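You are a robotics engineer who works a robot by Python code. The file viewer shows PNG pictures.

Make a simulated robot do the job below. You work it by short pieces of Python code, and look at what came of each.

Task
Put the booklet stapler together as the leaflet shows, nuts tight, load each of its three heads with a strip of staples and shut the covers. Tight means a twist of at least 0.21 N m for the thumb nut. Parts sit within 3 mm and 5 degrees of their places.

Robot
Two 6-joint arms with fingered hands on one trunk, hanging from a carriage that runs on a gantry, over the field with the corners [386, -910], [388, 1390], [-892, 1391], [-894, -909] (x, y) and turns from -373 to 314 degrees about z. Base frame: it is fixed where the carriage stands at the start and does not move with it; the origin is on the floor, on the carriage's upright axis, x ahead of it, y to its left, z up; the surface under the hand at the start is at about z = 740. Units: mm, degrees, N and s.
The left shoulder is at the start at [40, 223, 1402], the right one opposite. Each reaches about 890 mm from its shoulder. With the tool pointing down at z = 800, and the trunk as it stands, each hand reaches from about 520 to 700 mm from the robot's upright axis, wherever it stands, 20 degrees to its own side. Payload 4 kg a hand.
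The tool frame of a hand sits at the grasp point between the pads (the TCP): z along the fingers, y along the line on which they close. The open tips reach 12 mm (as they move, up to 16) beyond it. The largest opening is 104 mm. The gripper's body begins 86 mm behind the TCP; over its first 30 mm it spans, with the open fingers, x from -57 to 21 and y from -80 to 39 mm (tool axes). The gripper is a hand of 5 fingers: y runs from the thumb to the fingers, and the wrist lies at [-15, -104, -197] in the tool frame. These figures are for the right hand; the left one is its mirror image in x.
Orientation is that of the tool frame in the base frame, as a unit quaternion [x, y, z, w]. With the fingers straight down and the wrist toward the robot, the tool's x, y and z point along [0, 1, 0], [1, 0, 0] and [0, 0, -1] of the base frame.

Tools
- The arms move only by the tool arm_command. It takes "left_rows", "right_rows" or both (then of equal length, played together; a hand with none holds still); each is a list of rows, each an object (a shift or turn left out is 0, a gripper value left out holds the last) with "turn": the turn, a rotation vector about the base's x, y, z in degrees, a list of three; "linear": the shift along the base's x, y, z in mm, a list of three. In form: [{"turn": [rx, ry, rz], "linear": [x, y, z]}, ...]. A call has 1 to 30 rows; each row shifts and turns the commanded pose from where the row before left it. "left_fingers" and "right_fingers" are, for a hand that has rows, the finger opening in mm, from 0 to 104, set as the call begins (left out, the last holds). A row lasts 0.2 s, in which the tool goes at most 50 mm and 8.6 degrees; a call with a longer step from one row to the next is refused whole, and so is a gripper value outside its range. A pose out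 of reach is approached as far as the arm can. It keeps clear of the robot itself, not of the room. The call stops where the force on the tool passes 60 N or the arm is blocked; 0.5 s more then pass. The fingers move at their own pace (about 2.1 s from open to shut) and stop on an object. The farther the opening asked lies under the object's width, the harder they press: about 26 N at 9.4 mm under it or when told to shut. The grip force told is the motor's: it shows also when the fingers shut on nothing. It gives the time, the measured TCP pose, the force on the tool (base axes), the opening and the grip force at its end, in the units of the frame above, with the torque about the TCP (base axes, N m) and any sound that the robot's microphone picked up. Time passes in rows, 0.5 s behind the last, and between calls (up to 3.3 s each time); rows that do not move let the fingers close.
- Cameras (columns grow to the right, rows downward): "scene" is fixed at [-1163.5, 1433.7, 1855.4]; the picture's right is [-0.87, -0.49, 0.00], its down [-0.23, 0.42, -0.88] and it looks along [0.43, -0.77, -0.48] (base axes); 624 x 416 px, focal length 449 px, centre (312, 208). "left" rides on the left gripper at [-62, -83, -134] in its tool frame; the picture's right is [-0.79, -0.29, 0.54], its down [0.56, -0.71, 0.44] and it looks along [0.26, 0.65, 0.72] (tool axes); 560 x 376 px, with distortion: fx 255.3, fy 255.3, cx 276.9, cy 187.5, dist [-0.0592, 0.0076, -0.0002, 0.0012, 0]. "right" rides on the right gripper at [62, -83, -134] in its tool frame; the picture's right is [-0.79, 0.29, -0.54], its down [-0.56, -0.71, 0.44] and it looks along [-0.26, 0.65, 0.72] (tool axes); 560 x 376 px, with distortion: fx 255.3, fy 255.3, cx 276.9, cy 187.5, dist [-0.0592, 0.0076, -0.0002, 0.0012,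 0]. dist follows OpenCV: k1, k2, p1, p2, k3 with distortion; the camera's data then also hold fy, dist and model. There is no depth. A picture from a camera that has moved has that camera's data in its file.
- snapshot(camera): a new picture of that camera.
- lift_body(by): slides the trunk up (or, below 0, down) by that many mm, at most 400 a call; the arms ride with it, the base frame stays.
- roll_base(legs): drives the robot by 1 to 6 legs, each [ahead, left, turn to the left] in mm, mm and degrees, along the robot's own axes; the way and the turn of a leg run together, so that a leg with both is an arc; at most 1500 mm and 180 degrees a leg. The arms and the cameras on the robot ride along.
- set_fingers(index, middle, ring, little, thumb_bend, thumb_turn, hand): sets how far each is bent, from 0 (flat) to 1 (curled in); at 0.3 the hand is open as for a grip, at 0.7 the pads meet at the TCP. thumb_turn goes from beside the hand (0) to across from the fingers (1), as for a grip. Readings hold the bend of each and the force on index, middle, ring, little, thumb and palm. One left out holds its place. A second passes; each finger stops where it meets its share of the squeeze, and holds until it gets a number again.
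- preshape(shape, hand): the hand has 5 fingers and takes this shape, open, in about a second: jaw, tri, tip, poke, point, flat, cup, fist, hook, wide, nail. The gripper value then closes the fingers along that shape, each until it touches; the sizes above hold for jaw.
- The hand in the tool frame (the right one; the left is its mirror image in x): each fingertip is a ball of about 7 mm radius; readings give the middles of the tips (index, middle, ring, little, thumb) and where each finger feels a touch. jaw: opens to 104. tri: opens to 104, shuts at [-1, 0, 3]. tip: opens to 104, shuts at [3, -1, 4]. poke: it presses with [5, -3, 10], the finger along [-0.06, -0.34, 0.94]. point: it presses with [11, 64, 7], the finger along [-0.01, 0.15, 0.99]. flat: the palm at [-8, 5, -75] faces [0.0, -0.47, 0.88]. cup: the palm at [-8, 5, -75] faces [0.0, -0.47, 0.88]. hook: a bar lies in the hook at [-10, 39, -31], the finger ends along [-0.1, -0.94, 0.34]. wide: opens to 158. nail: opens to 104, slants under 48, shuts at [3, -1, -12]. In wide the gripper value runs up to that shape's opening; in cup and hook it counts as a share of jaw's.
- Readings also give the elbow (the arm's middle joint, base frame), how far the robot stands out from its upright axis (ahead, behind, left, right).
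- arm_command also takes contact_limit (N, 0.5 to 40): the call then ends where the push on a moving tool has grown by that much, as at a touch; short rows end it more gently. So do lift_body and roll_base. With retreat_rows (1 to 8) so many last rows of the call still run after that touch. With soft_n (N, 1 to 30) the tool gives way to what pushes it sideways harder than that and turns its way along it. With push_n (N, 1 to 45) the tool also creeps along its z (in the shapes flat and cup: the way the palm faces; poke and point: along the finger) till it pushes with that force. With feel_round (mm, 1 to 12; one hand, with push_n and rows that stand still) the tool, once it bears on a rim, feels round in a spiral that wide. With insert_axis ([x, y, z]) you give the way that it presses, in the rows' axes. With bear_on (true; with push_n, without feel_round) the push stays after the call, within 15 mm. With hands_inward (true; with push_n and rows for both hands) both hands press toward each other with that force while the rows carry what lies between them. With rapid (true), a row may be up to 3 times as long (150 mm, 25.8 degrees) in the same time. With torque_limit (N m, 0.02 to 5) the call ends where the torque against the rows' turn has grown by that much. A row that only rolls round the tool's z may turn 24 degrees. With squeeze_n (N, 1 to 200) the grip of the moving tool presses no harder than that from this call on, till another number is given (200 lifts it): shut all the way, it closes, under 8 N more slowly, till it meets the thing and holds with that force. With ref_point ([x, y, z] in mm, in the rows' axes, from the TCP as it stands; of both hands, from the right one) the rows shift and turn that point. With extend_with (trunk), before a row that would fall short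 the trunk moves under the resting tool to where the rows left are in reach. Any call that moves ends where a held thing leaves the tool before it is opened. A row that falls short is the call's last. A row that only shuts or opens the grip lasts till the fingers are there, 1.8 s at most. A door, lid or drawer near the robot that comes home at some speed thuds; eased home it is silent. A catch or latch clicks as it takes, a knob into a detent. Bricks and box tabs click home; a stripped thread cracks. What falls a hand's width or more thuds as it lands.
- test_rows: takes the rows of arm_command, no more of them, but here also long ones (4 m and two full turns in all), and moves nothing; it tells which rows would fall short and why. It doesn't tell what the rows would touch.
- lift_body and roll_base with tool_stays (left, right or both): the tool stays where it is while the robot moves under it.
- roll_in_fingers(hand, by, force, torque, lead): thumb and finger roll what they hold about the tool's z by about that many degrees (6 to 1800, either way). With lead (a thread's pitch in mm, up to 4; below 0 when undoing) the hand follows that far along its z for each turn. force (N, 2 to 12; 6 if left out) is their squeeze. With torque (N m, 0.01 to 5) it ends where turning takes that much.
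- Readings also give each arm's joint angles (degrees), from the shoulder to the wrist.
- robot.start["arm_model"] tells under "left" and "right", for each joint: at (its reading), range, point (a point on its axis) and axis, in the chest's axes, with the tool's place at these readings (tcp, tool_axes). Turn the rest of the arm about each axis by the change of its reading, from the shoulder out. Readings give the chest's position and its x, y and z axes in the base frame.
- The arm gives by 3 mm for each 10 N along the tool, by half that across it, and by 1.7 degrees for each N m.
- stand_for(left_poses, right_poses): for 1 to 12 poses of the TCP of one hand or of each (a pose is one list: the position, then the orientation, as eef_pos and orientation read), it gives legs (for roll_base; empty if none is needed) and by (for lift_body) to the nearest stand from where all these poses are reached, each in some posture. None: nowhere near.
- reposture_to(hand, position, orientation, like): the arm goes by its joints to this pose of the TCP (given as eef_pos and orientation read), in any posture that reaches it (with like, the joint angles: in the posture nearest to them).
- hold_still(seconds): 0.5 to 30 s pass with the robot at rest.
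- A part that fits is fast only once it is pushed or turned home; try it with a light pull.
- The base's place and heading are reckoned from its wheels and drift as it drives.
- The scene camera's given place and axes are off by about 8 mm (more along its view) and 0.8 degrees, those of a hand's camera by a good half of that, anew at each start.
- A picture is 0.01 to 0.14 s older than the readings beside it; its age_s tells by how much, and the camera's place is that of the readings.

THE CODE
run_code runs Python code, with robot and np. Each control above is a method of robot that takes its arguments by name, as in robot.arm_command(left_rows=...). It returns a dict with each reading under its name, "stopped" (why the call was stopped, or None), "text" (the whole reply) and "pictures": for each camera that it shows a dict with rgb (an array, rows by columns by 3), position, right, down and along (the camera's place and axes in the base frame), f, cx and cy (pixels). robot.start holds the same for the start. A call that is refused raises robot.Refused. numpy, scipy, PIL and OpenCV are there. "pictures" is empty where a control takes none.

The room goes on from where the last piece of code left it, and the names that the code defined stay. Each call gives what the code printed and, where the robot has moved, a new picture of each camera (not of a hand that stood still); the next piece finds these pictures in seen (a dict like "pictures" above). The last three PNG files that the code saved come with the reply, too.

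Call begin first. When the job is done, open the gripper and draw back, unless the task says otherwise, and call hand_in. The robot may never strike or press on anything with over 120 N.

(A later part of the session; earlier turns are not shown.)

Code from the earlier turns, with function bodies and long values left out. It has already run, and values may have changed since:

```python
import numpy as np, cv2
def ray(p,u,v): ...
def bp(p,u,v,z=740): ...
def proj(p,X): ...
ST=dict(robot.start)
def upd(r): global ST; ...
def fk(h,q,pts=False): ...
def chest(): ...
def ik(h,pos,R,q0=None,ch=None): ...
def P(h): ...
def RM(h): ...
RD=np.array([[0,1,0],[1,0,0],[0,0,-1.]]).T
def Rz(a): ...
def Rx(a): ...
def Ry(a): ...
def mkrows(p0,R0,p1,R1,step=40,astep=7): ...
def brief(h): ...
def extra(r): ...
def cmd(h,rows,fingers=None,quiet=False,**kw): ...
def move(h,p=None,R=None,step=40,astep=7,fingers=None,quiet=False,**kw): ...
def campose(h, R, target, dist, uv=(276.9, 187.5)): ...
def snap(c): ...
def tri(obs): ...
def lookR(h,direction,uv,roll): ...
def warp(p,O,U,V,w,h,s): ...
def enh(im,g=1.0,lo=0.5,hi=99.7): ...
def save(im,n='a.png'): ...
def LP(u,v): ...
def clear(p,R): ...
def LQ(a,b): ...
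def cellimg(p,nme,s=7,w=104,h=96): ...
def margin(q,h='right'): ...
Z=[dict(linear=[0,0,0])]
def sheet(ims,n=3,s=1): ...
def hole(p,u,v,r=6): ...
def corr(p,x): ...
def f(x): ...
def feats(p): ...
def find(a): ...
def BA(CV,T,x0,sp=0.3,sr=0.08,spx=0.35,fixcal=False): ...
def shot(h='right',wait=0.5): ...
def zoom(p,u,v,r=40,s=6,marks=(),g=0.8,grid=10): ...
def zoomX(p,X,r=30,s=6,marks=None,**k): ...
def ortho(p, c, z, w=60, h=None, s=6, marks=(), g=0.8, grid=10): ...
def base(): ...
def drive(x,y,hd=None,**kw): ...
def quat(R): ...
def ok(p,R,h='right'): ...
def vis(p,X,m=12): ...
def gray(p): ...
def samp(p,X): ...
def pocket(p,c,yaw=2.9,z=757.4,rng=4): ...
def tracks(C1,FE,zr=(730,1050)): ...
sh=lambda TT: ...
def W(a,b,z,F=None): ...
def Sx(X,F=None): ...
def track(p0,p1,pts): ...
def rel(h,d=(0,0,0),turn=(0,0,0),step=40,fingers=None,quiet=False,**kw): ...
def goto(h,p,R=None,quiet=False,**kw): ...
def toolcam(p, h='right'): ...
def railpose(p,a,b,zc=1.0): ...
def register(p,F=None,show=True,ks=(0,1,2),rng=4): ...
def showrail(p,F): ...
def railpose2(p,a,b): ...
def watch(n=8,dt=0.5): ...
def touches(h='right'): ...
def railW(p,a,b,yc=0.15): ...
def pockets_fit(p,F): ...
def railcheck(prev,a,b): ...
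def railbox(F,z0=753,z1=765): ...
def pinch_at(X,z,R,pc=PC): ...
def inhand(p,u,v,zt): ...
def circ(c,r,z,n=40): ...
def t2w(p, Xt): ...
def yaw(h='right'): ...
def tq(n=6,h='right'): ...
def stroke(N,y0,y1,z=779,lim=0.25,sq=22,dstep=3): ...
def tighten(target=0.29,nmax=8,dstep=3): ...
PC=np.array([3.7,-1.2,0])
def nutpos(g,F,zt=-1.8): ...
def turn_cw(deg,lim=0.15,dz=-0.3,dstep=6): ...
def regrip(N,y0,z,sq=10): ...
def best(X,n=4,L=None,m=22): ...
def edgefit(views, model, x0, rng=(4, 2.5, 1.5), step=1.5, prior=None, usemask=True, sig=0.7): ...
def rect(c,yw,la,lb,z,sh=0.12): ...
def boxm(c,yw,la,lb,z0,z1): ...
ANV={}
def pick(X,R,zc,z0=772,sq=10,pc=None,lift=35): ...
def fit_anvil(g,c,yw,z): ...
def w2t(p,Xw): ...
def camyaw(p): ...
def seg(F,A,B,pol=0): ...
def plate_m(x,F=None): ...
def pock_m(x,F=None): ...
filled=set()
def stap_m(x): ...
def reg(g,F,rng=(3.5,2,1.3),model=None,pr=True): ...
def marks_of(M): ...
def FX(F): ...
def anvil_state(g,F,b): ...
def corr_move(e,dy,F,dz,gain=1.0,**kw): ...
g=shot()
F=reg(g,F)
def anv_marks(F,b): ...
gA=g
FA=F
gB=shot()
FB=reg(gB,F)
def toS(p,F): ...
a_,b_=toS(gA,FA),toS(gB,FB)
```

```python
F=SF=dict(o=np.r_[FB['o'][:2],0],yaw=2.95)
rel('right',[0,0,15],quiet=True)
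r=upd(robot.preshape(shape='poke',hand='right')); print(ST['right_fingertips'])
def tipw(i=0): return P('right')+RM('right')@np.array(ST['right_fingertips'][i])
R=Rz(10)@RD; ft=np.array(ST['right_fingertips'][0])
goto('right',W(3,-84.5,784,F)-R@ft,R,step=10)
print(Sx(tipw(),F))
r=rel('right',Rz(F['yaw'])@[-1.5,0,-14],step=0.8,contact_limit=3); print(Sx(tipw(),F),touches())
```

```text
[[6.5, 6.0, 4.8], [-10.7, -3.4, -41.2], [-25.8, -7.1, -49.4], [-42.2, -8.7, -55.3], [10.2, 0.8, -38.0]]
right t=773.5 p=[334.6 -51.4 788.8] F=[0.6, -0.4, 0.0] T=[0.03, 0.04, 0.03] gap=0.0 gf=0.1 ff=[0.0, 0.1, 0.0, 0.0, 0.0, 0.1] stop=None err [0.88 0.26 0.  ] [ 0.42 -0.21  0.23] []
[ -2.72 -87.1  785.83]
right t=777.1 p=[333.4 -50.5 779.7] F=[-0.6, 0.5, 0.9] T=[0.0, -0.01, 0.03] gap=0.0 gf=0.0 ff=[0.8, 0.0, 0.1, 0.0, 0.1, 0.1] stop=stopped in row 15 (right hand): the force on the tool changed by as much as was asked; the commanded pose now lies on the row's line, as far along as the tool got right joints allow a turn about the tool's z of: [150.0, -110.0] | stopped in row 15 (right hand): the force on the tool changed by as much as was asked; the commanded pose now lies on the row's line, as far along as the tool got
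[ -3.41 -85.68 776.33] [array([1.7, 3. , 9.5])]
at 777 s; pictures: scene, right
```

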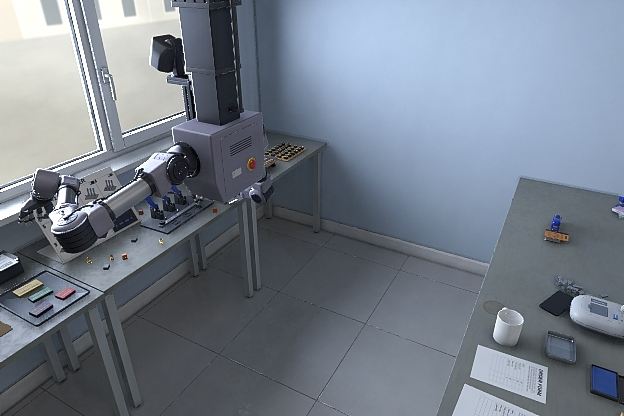

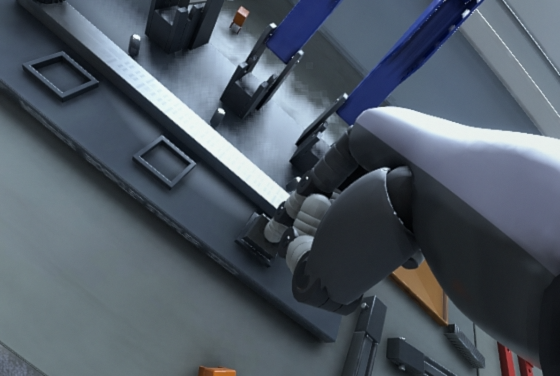

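```python
print(ST['right_fingertips'])
g=shot(); 
rel('right',[0,0,5],quiet=True); print(ST['right_fingertips'][0],Sx(tipw(),F))
e=W(5,-84.5,0,F)-tipw(); e[2]=0; rel('right',e,quiet=True)
g2=shot()
r=rel('right',Rz(F['yaw'])@[-1,0,-11],step=0.8,contact_limit=5); print(Sx(tipw(),F),touches())
g3=shot()
save(np.hstack([zoom(a,265,235,35,7) for a in(g,g2,g3)]))
```

```text
[[4.9, -0.4, 3.4], [-9.8, -4.4, -47.7], [-26.0, -6.4, -54.8], [-42.1, -10.2, -61.1], [6.6, -3.2, -41.5]]
[4.7, -0.1, 2.0] [ -2.9  -85.76 783.23]
right t=781.9 p=[340.3 -49.4 781.4] F=[-0.2, -0.3, 1.4] T=[0.0, 0.01, 0.03] gap=0.0 gf=0.0 ff=[0.9, 0.0, 0.0, 0.1, 0.1, 0.1] stop=stopped in row 10 (right hand): the force on the tool changed by as much as was asked; the commanded pose now lies on the row's line, as far along as the tool got right joints allow a turn about the tool's z of: [150.0, -110.0] | stopped in row 10 (right hand): the force on the tool changed by as much as was asked; the commanded pose now lies on the row's line, as far along as the tool got
[  2.77 -84.53 778.53] [array([0.9, 3.1, 9.7])]
at 782 s; pictures: scene, right, a.png
```

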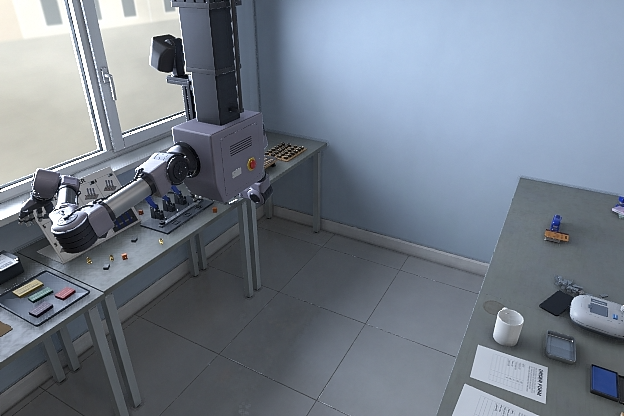

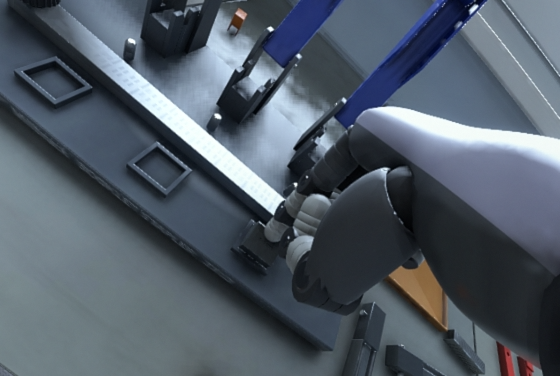

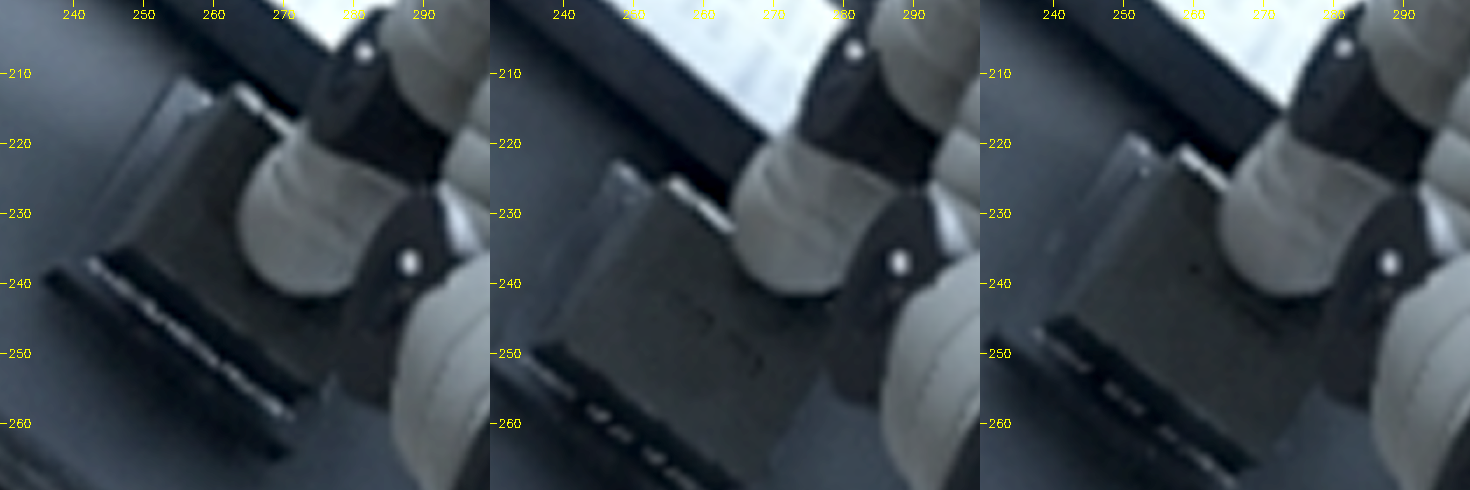

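```python
Rs=Rz(F['yaw'])
rows=[dict(linear=(Rs@np.array(d)).tolist()) for d in([0,0,0],[0,0,0],[0,-0.7,0],[0,-0.7,0],[0,-0.7,0],[0,0,0],[0,0,0])]
r=cmd('right',rows,push_n=3,insert_axis=[0,0,-1]); print(Sx(tipw(),F))
g=shot(); save(zoom(g,265,235,35,9))
```

```text
right t=784.3 p=[340.8 -50.9 777.2] F=[0.0, 1.7, 4.4] T=[0.07, 0.01, 0.03] gap=0.0 gf=0.2 ff=[3.9, 0.0, 0.1, 0.0, 0.0, 0.0] stop=None right joints allow a turn about the tool's z of: [160.0, -120.0]
[  1.81 -86.34 775.33]
at 785 s; pictures: scene, right, a.png
```

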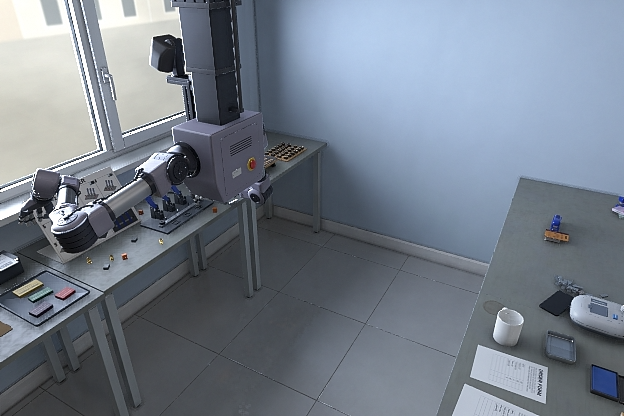

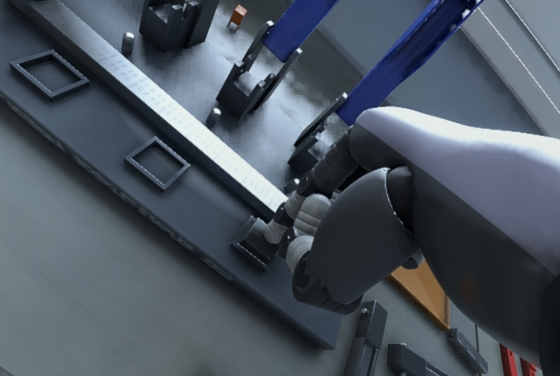

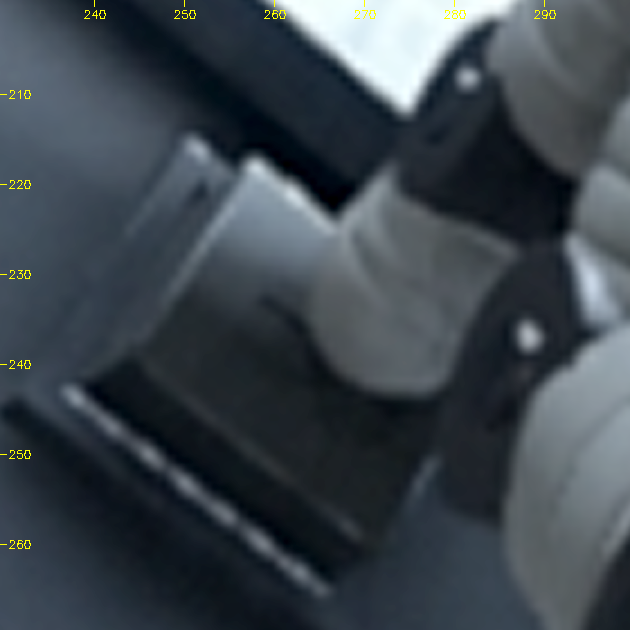

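```python
rel('right',[0,0,20],step=7,quiet=True)
goto('right',W(25,-120,805,F),Rz(10)@RD,step=20,quiet=True)
gB=shot(); FB=reg(gB,F)
goto('right',W(-10,-100,815,F),Rz(10)@Ry(-20)@RD,step=20,quiet=True)
gC=shot(); FC=reg(gC,F)
save(np.hstack([zoomX(g,W(0,-85,760,F_),30,10,marks=anv_marks(F_,-85),grid=5) for g,F_ in((gB,FB),(gC,FC))]))
o=edgefit([toS(gB,FB),toS(gC,FC)],lambda x:rect(x[:2],x[2],19.6,23.5,x[3]),[0,-85,0,765.5],rng=(2,1.2)); print(o)
```

```text
reg [329.99  38.99   3.12   0.97] (0.15, 122)
reg [330.13  39.26   2.86   0.54] (0.09, 180)
(array([ -0.78, -85.06,  -0.02, 766.38]), 0.12, 31)
at 791 s; pictures: scene, right, a.png
```

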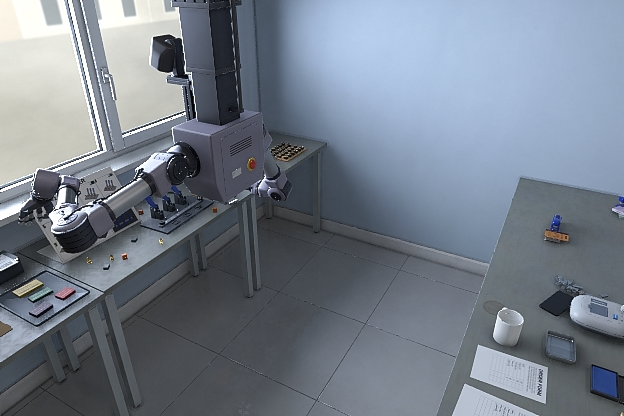

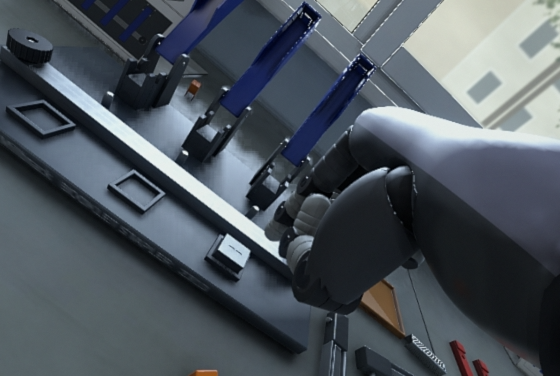

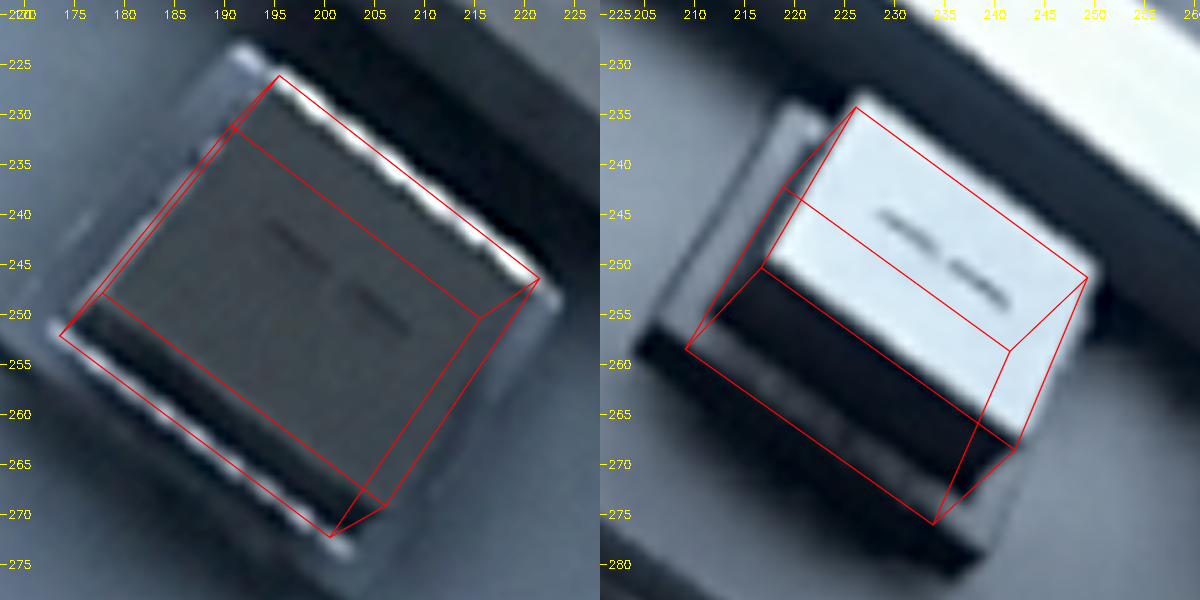

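```python
goto('right',[340,-20,850],RD,quiet=True)
r=upd(robot.preshape(shape='tip',hand='right')); cmd('right',Z,38,quiet=True)
drive(-140,690,0)
R=Rz(-74.8)@RD; print(ok([391.6,324,755],R),ok([391.6,324,820],R))
goto('right',pinch_at((391.6,324),820,R,PC),R); 
goto('right',pinch_at((391.6,324),790,R,PC),R); g2=shot()
o=edgefit([g2],lambda x:rect(x[:2],x[2],19.8,23.7,753.2),ANV['a2'][:3],rng=(3,2,1.2),step=1); print(o); x=o[0]
save(zoomX(g2,[*x[:2],750],30,10,marks=boxm(x[:2],x[2],19.8,23.7,740.3,753.2)))
```

```text
base [-139.9   686.2    -0.01] R [349.2 377.2 849.9] L [ 324.2 1110.2 1052.9] None 
(True, [19.0, -1.0, 0.0, 67.0, -37.0, -78.0, 80.0], np.float64(0.0)) (True, [20.0, -1.0, 0.0, 78.0, -37.0, -88.0, 73.0], np.float64(0.0))
right t=802.2 p=[388.7 322.  820.4] F=[-0.7, -0.2, 1.0] T=[-0.03, 0.02, -0.01] gap=36.8 gf=0.1 ff=[0.1, 0.1, 0.0, 0.0, 0.0, 0.0] stop=None err [0.36 0.13 0.4 ] [-0.26  0.2  -0.03] []
right t=803.7 p=[388.1 319.6 790.8] F=[0.1, 0.1, -0.7] T=[-0.01, -0.01, -0.02] gap=36.8 gf=0.1 ff=[0.1, 0.0, 0.0, 0.0, 0.0, 0.0] stop=None err [-0.24 -2.27  0.8 ] [0.2  0.26 0.09] []
(array([390.93, 324.17,  26.7 ]), 0.02, 40)
at 804 s; pictures: scene, right, left, a.png
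```

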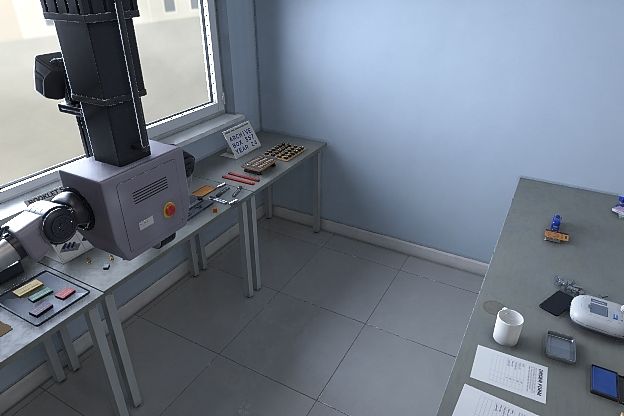

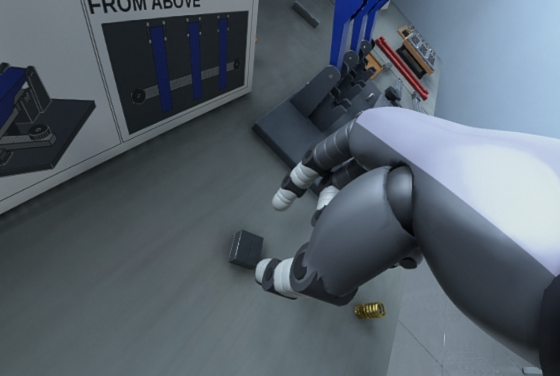

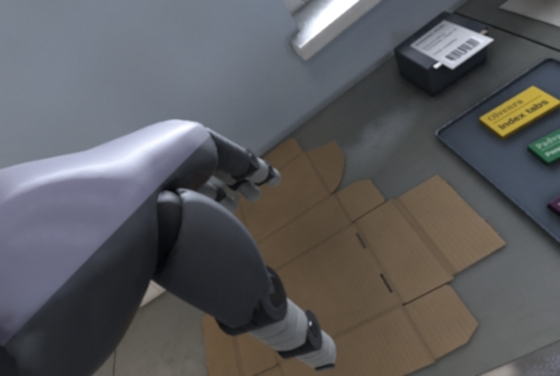

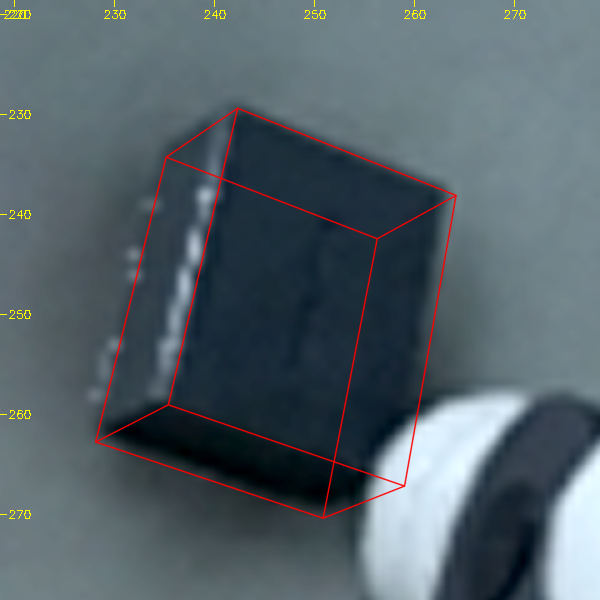

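```python
H0,H1=pick((391.5,324.2),R,755)
def boxsil(c,yw,la,lb,z0,z1,cam):
    # outline edges of a box as seen from cam, plus the top edges
    t=rect(c,yw,la,lb,z1); b=rect(c,yw,la,lb,z0); M=[]
    for i in range(4):
        mid=(t[i][0]+t[i][1])/2; n=mid-np.array([c[0],c[1],z1]); 
        M.append(b[i] if n@(cam-mid)>0 else t[i])
    return M
def fit_anvil(g,c,yw,z):
    def m(x):
        M=boxsil(x[:2],x[2],19.8,23.7,z-13,z,g['position'])+rect(x[:2],x[2],19.3,23.2,z)
        return [s for s in M if proj(g,(s[0]+s[1])/2)[1]<244]
    n0=len(m([*c[:2],yw])); idx=[i for i,s in enumerate(boxsil(c[:2],yw,19.8,23.7,z-13,z,g['position'])+rect(c[:2],yw,19.3,23.2,z)) if proj(g,(s[0]+s[1])/2)[1]<244]
    def m(x):
        M=boxsil(x[:2],x[2],19.8,23.7,z-13,z,g['position'])+rect(x[:2],x[2],19.3,23.2,z); return [M[i] for i in idx]
    return edgefit([g],m,[*c[:2],yw],rng=(3,2,1.2),step=1,usemask=False)
ims=[]
for g in(H0,H1):
    z=753.2+g['position'][2]-H0['position'][2]; o=fit_anvil(g,t2w(g,PC),26.7,z); print(o); x=o[0]
    ims.append(zoom(g,278,232,35,9,marks=boxm(x[:2],x[2],19.8,23.7,z-13,z)))
save(np.hstack(ims))
AT=w2t(H1,[x[0],x[1],z]); AY=x[2]-camyaw(H1); print(AT,AY)
```

```text
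right t=805.8 p=[388.2 320.4 771.9] F=[0.3, -0.4, -0.2] T=[-0.01, 0.02, 0.0] gap=36.8 gf=0.0 ff=[0.0, 0.0, 0.0, 0.0, 0.1, 0.0] stop=None err [-0.04 -1.67 -0.1 ] [-0.37  0.18 -0.03] []
right t=807.4 p=[387.5 321.5 756.6] F=[0.0, -0.1, 0.0] T=[-0.01, -0.01, 0.02] gap=36.8 gf=0.1 ff=[0.0, 0.1, 0.0, 0.0, 0.0, 0.0] stop=None right joints allow a turn about the tool's z of: [70.0, -170.0]
right t=809.4 p=[387.4 321.5 756.5] F=[0.6, -0.6, 0.8] T=[-0.01, 0.0, 0.01] gap=20.1 gf=9.8 ff=[8.8, 0.1, 0.1, 0.1, 8.8, 0.0] stop=None right joints allow a turn about the tool's z of: [70.0, -170.0]
[array([6.5, 9.4, 3.9]), array([ -0.1, -13.8,   2.9])]
right t=811.5 p=[388.3 321.  791. ] F=[0.0, 0.0, -0.2] T=[-0.01, 0.0, -0.02] gap=20.1 gf=9.9 ff=[9.1, 0.0, 0.1, 0.1, 9.2, 0.1] stop=None right joints allow a turn about the tool's z of: [80.0, -190.0]
[array([5.5, 9.1, 3. ]), array([  0.7, -14.2,   3. ])]
(array([391.17, 323.82,  29.37]), 0.15, 57)
(array([390.87, 324.53,  27.77]), 0.25, 51)
[ 4.47 -2.18  4.34] 102.54955010641679
at 812 s; pictures: scene, right, a.png
```

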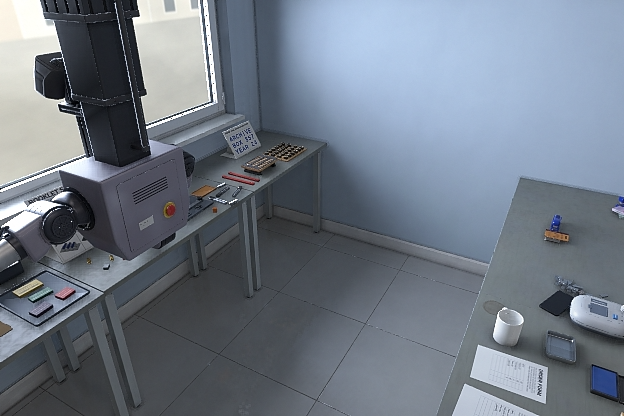

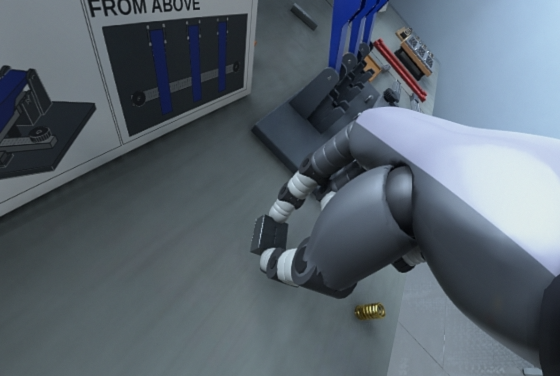

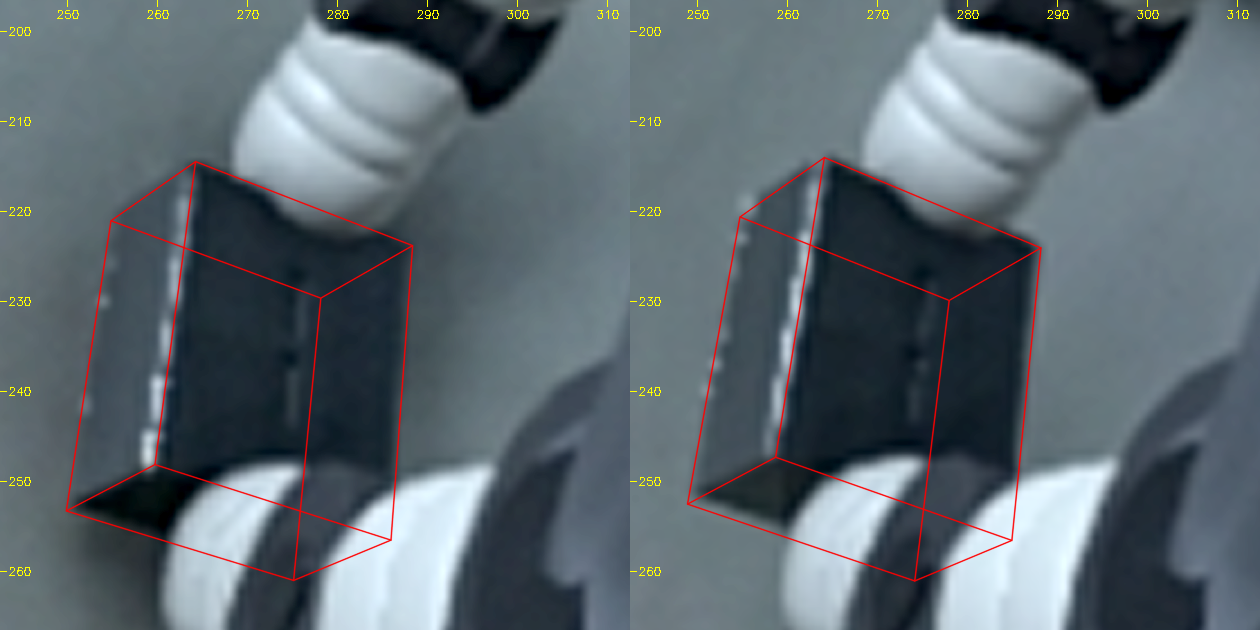

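```python
AT[2]=3.8; AT=inhand(H1,*proj(H1,[x[0],x[1],z]),3.8); print(AT)
def carry_to_pocket(b):
    move('right',[370,P('right')[1],830],RD,step=15,astep=5,quiet=True)
    drive(-150,b+370,0)
    R=Rz(SF['yaw']+180-AY)@RD
    goto('right',pinch_at(W(0,b,0),830,R,AT),R,step=15,astep=5,quiet=True)
    goto('right',pinch_at(W(0,b-20,0),797,R,AT),R,step=12)
carry_to_pocket(0)
def anvil_state(g,F,b):
    c=t2w(g,AT); o=fit_anvil(g,c,AY+camyaw(g),c[2]); x=o[0]; S_=Sx([x[0],x[1],c[2]],F)
    dy=(x[2]-F['yaw']+90)%180-90
    print('anvil',S_-[0,b,0],'dyaw',round(dy,2),o[1:],'shift in hand',np.round(x[:2]-c[:2],2))
    return S_-[0,b,0],dy,boxm(x[:2],x[2],19.8,23.7,c[2]-13,c[2])
g=shot(); F=reg(g,SF); e,dy,mk=anvil_state(g,F,0)
im1=zoom(g,265,228,36,9,marks=mk+marks_of(stap_m(FX(F))))
corr_move(e,dy,F,774.5-e[2])
g=shot(); F=reg(g,F); e,dy,mk=anvil_state(g,F,0)
save(np.hstack([im1,zoom(g,265,228,36,9,marks=mk+marks_of(stap_m(FX(F))))]))
```

```text
[ 4.71 -2.52  3.8 ]
base [-149.3   366.3     0.06] R [361.2  -0.  830.4] L [ 313.9  791.1 1053.3] None 
right t=826.0 p=[336.5  23.3 798.3] F=[0.2, 0.1, -1.5] T=[-0.01, 0.01, 0.03] gap=19.7 gf=10.0 ff=[8.7, 0.1, 0.0, 0.0, 8.5, 0.0] stop=None err [-0.75  1.55  1.3 ] [ 0.3  -0.49 -0.5 ] []
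reg [331.23  38.72   3.22   0.59] (0.2, 139)
anvil [  0.29 -18.81 792.72] dyaw -1.78 (0.13, 32) shift in hand [0.11 0.21]
reg [332.72  38.82   3.59  -0.46] (0.18, 93)
anvil [ -2.18  -2.12 774.71] dyaw 0.74 (0.16, 56) shift in hand [-1.34 -0.71]
at 828 s; pictures: scene, right, left, a.png
```

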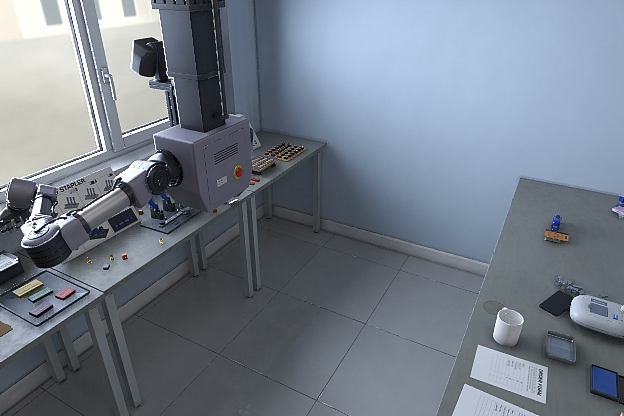

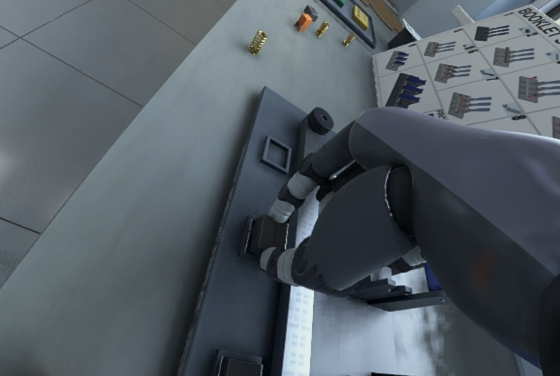

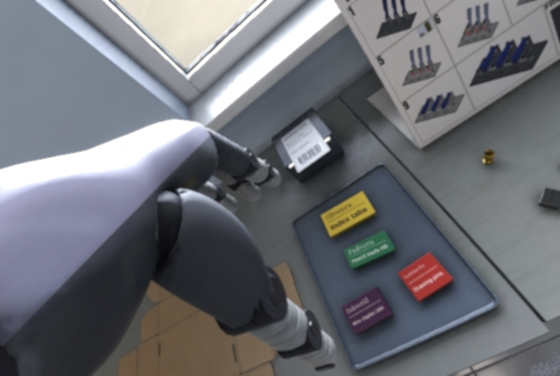

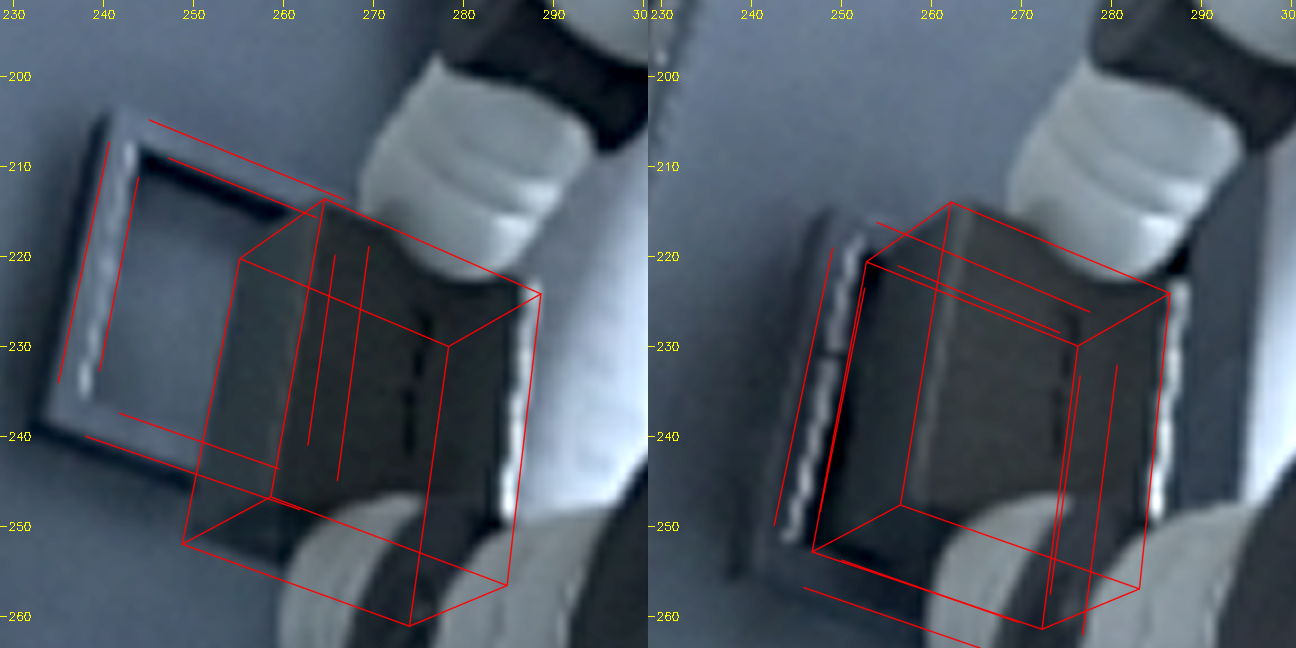

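```python
def held_state(g,F,tgt,AT,AY,mod=180):
    c=t2w(g,AT); S_=Sx(c,F)-[tgt[0],tgt[1],0]; dy=(AY+camyaw(g)-F['yaw']+mod/2)%mod-mod/2
    print('held',S_,'dyaw',round(dy,2)); return S_,dy
F['yaw']=3.2
e,dy=held_state(g,F,(0,0),AT,AY)
corr_move(e,dy*0.7,F,0,0.9)
r=rel('right',[0,0,-11],step=0.8,contact_limit=2.5)
g=shot(); F2=reg(g,F); e,dy=held_state(g,F2,(0,0),AT,AY); print(ST['right_mean force'],touches())
save(zoom(g,270,228,36,12,marks=marks_of(stap_m(FX(F2)))))
```

```text
held [ -0.79  -1.5  774.71] dyaw 1.07
right t=831.0 p=[336.   42.  774.4] F=[-0.7, -3.0, 0.2] T=[-0.05, 0.03, -0.01] gap=19.8 gf=10.0 ff=[8.2, 0.0, 0.0, 0.1, 9.9, 0.0] stop=stopped in row 9 (right hand): the force on the tool changed by as much as was asked; the commanded pose now lies on the row's line, as far along as the tool got right joints allow a turn about the tool's z of: [220.0, -40.0] | stopped in row 9 (right hand): the force on the tool changed by as much as was asked; the commanded pose now lies on the row's line, as far along as the tool got
reg [333.4   39.42   4.15  -0.02] (0.18, 96)
held [ -1.1    0.21 769.99] dyaw -0.34
[0.36, -1.52, 0.75] [array([ 5.5, 10.2,  3.7]), array([  1.1, -13.5,   3.5])]
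at 831 s; pictures: scene, right, a.png
```

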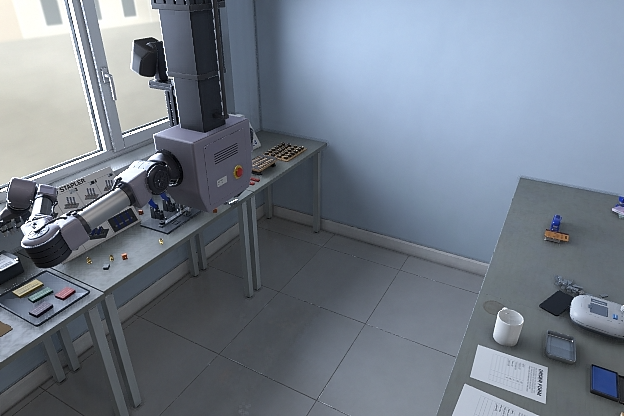

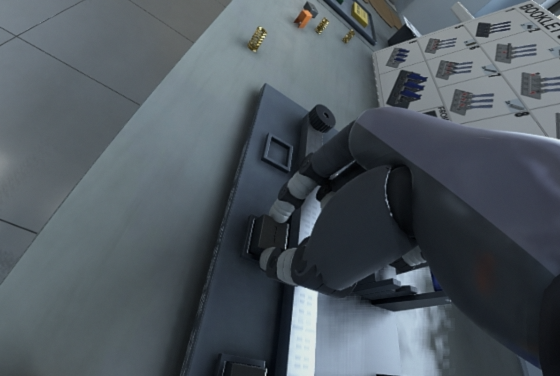

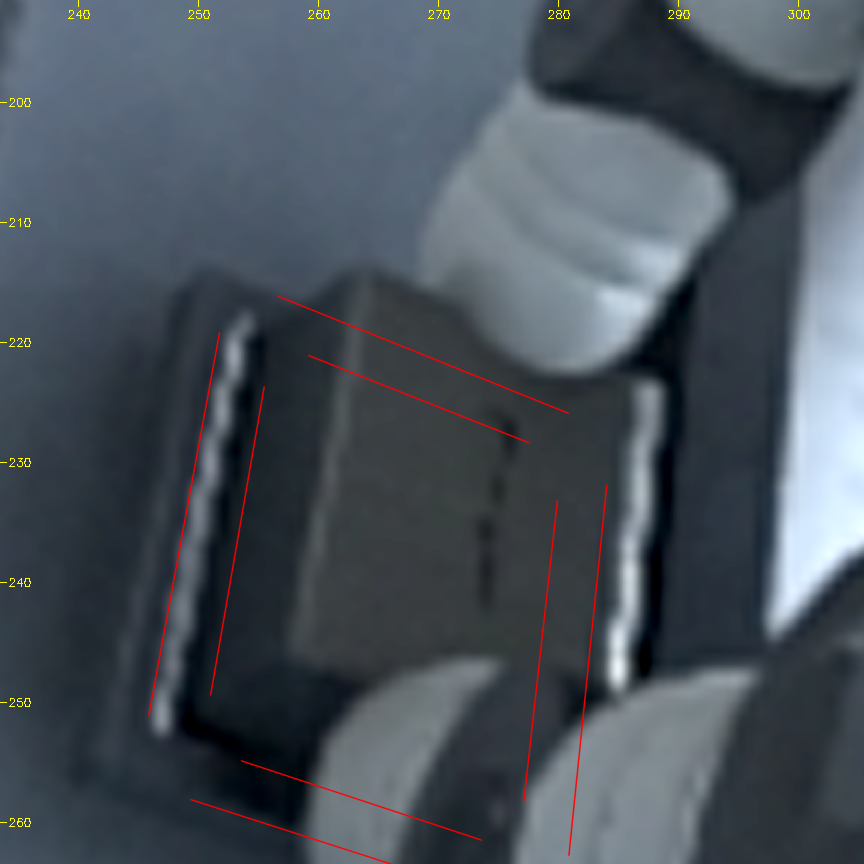

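```python
rel('right',[0,-0.7,0],quiet=True)
r=rel('right',[0,0,-7],step=0.7,contact_limit=3.5)
g=shot(); print(ST['right_mean force'],touches())
save(zoom(g,270,228,36,12))
```

```text
right t=833.2 p=[336.2  41.7 774.1] F=[-0.9, -0.3, 2.1] T=[-0.02, 0.03, -0.01] gap=19.8 gf=10.1 ff=[9.5, 0.0, 0.0, 0.0, 9.5, 0.1] stop=stopped in row 4 (right hand): the force on the tool changed by as much as was asked; the commanded pose now lies on the row's line, as far along as the tool got right joints allow a turn about the tool's z of: [220.0, -40.0] | stopped in row 4 (right hand): the force on the tool changed by as much as was asked; the commanded pose now lies on the row's line, as far along as the tool got
[-0.32, 0.31, 1.5] [array([ 6. , 10.1,  4.3]), array([  1.4, -14.8,   2.4])]
at 834 s; pictures: scene, a.png
```

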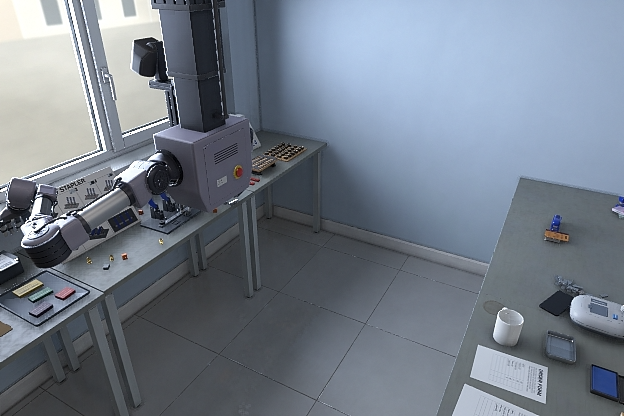

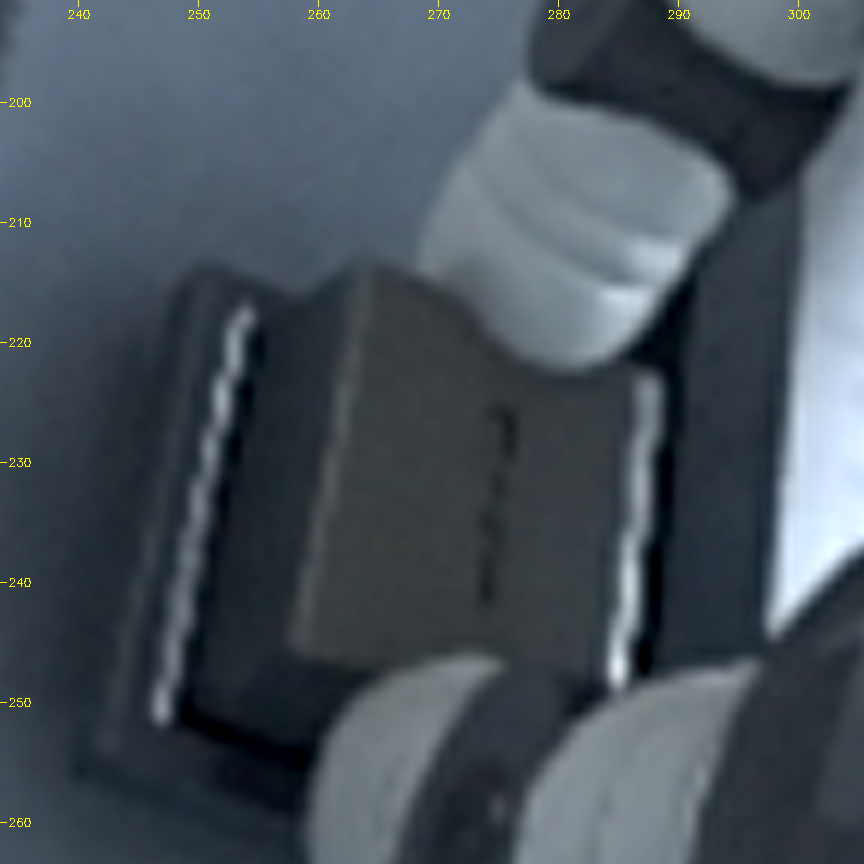

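```python
def wiggle(path,push=1.5,Fr=None,hold=1,h='right'):
    Rs=Rz((Fr or SF)['yaw']); rows=[]; last=np.zeros(2)
    for q in path:
        d=np.array(q,float)-last; last=np.array(q,float); rows.append(dict(linear=(Rs@np.r_[d,0]).tolist())); rows+=Z*hold
    return cmd(h,rows,push_n=push,insert_axis=[0,0,-1])
r=wiggle([(0,0),(-0.5,0),(-0.7,-0.5),(-0.7,0.5),(-0.4,0)],hold=2)
g=shot(); print(ST['right_mean force'],touches())
save(zoom(g,270,228,36,12))
```

```text
right t=836.9 p=[335.5  41.5 773.9] F=[0.2, -0.7, 1.6] T=[0.02, 0.03, -0.04] gap=19.5 gf=10.3 ff=[9.2, 0.0, 0.0, 0.0, 9.9, 0.1] stop=None right joints allow a turn about the tool's z of: [220.0, -40.0]
[0.11, -0.8, 1.64] [array([5.7, 9.4, 3.5]), array([  0.2, -13.8,   2.4])]
at 837 s; pictures: scene, a.png
```

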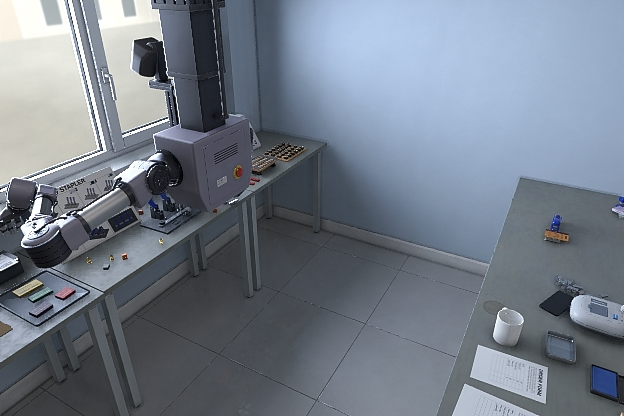

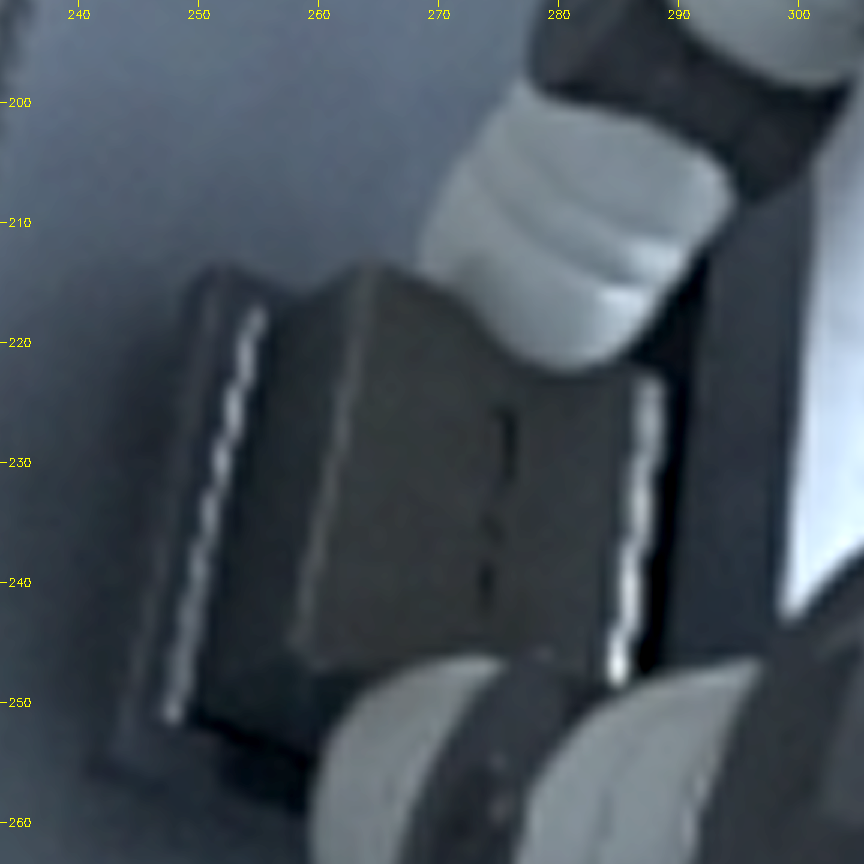

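```python
r=wiggle([(0.25,-0.4),(0.25,-0.8),(0.25,-1.2),(0.25,-1.6)],hold=3)
g=shot(); print(ST['right_mean force'],touches())
save(zoom(g,270,228,36,12))
```

```text
right t=840.7 p=[335.4  40.4 772.8] F=[-0.5, 0.2, 0.7] T=[0.02, 0.01, -0.05] gap=19.4 gf=10.2 ff=[9.6, 0.0, 0.1, 0.0, 9.3, 0.0] stop=None right joints allow a turn about the tool's z of: [230.0, -40.0]
[-0.13, 0.0, 0.98] [array([6.1, 9.7, 3.7]), array([  1.6, -13.9,   3.2])]
at 841 s; pictures: scene, a.png
```

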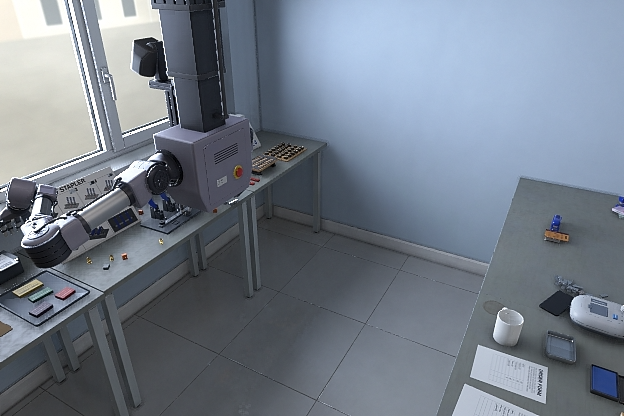

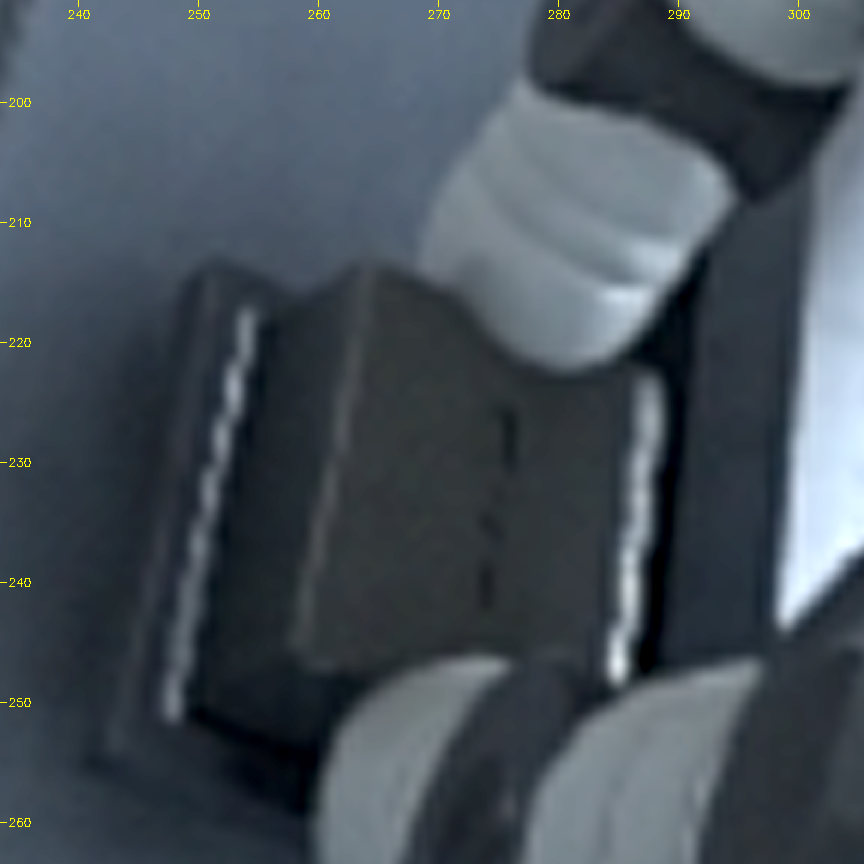

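```python
gp=g
r=wiggle([(0,-0.6),(0,-1.2)],hold=5,push=2)
g=shot(); print(ST['right_mean force'],touches(),track(gp,g,np.array([[275,150.],[265,88],[320,120]]))-[[275,150.],[265,88],[320,120]])
save(zoom(g,270,228,36,12))
```

```text
right t=843.8 p=[336.1  40.1 770.7] F=[-1.1, 0.8, 1.1] T=[0.01, 0.0, -0.04] gap=19.0 gf=10.2 ff=[9.8, 0.0, 0.0, 0.0, 9.4, 0.0] stop=None right joints allow a turn about the tool's z of: [230.0, -40.0]
[-1.1, 0.32, 1.34] [array([ 5.3, 10.9,  4.1]), array([  1.1, -12.8,   3.7])] [[ 2.27 -3.02]
 [ 1.73 -2.74]
 [ 2.24 -2.83]]
at 844 s; pictures: scene, right, a.png
```

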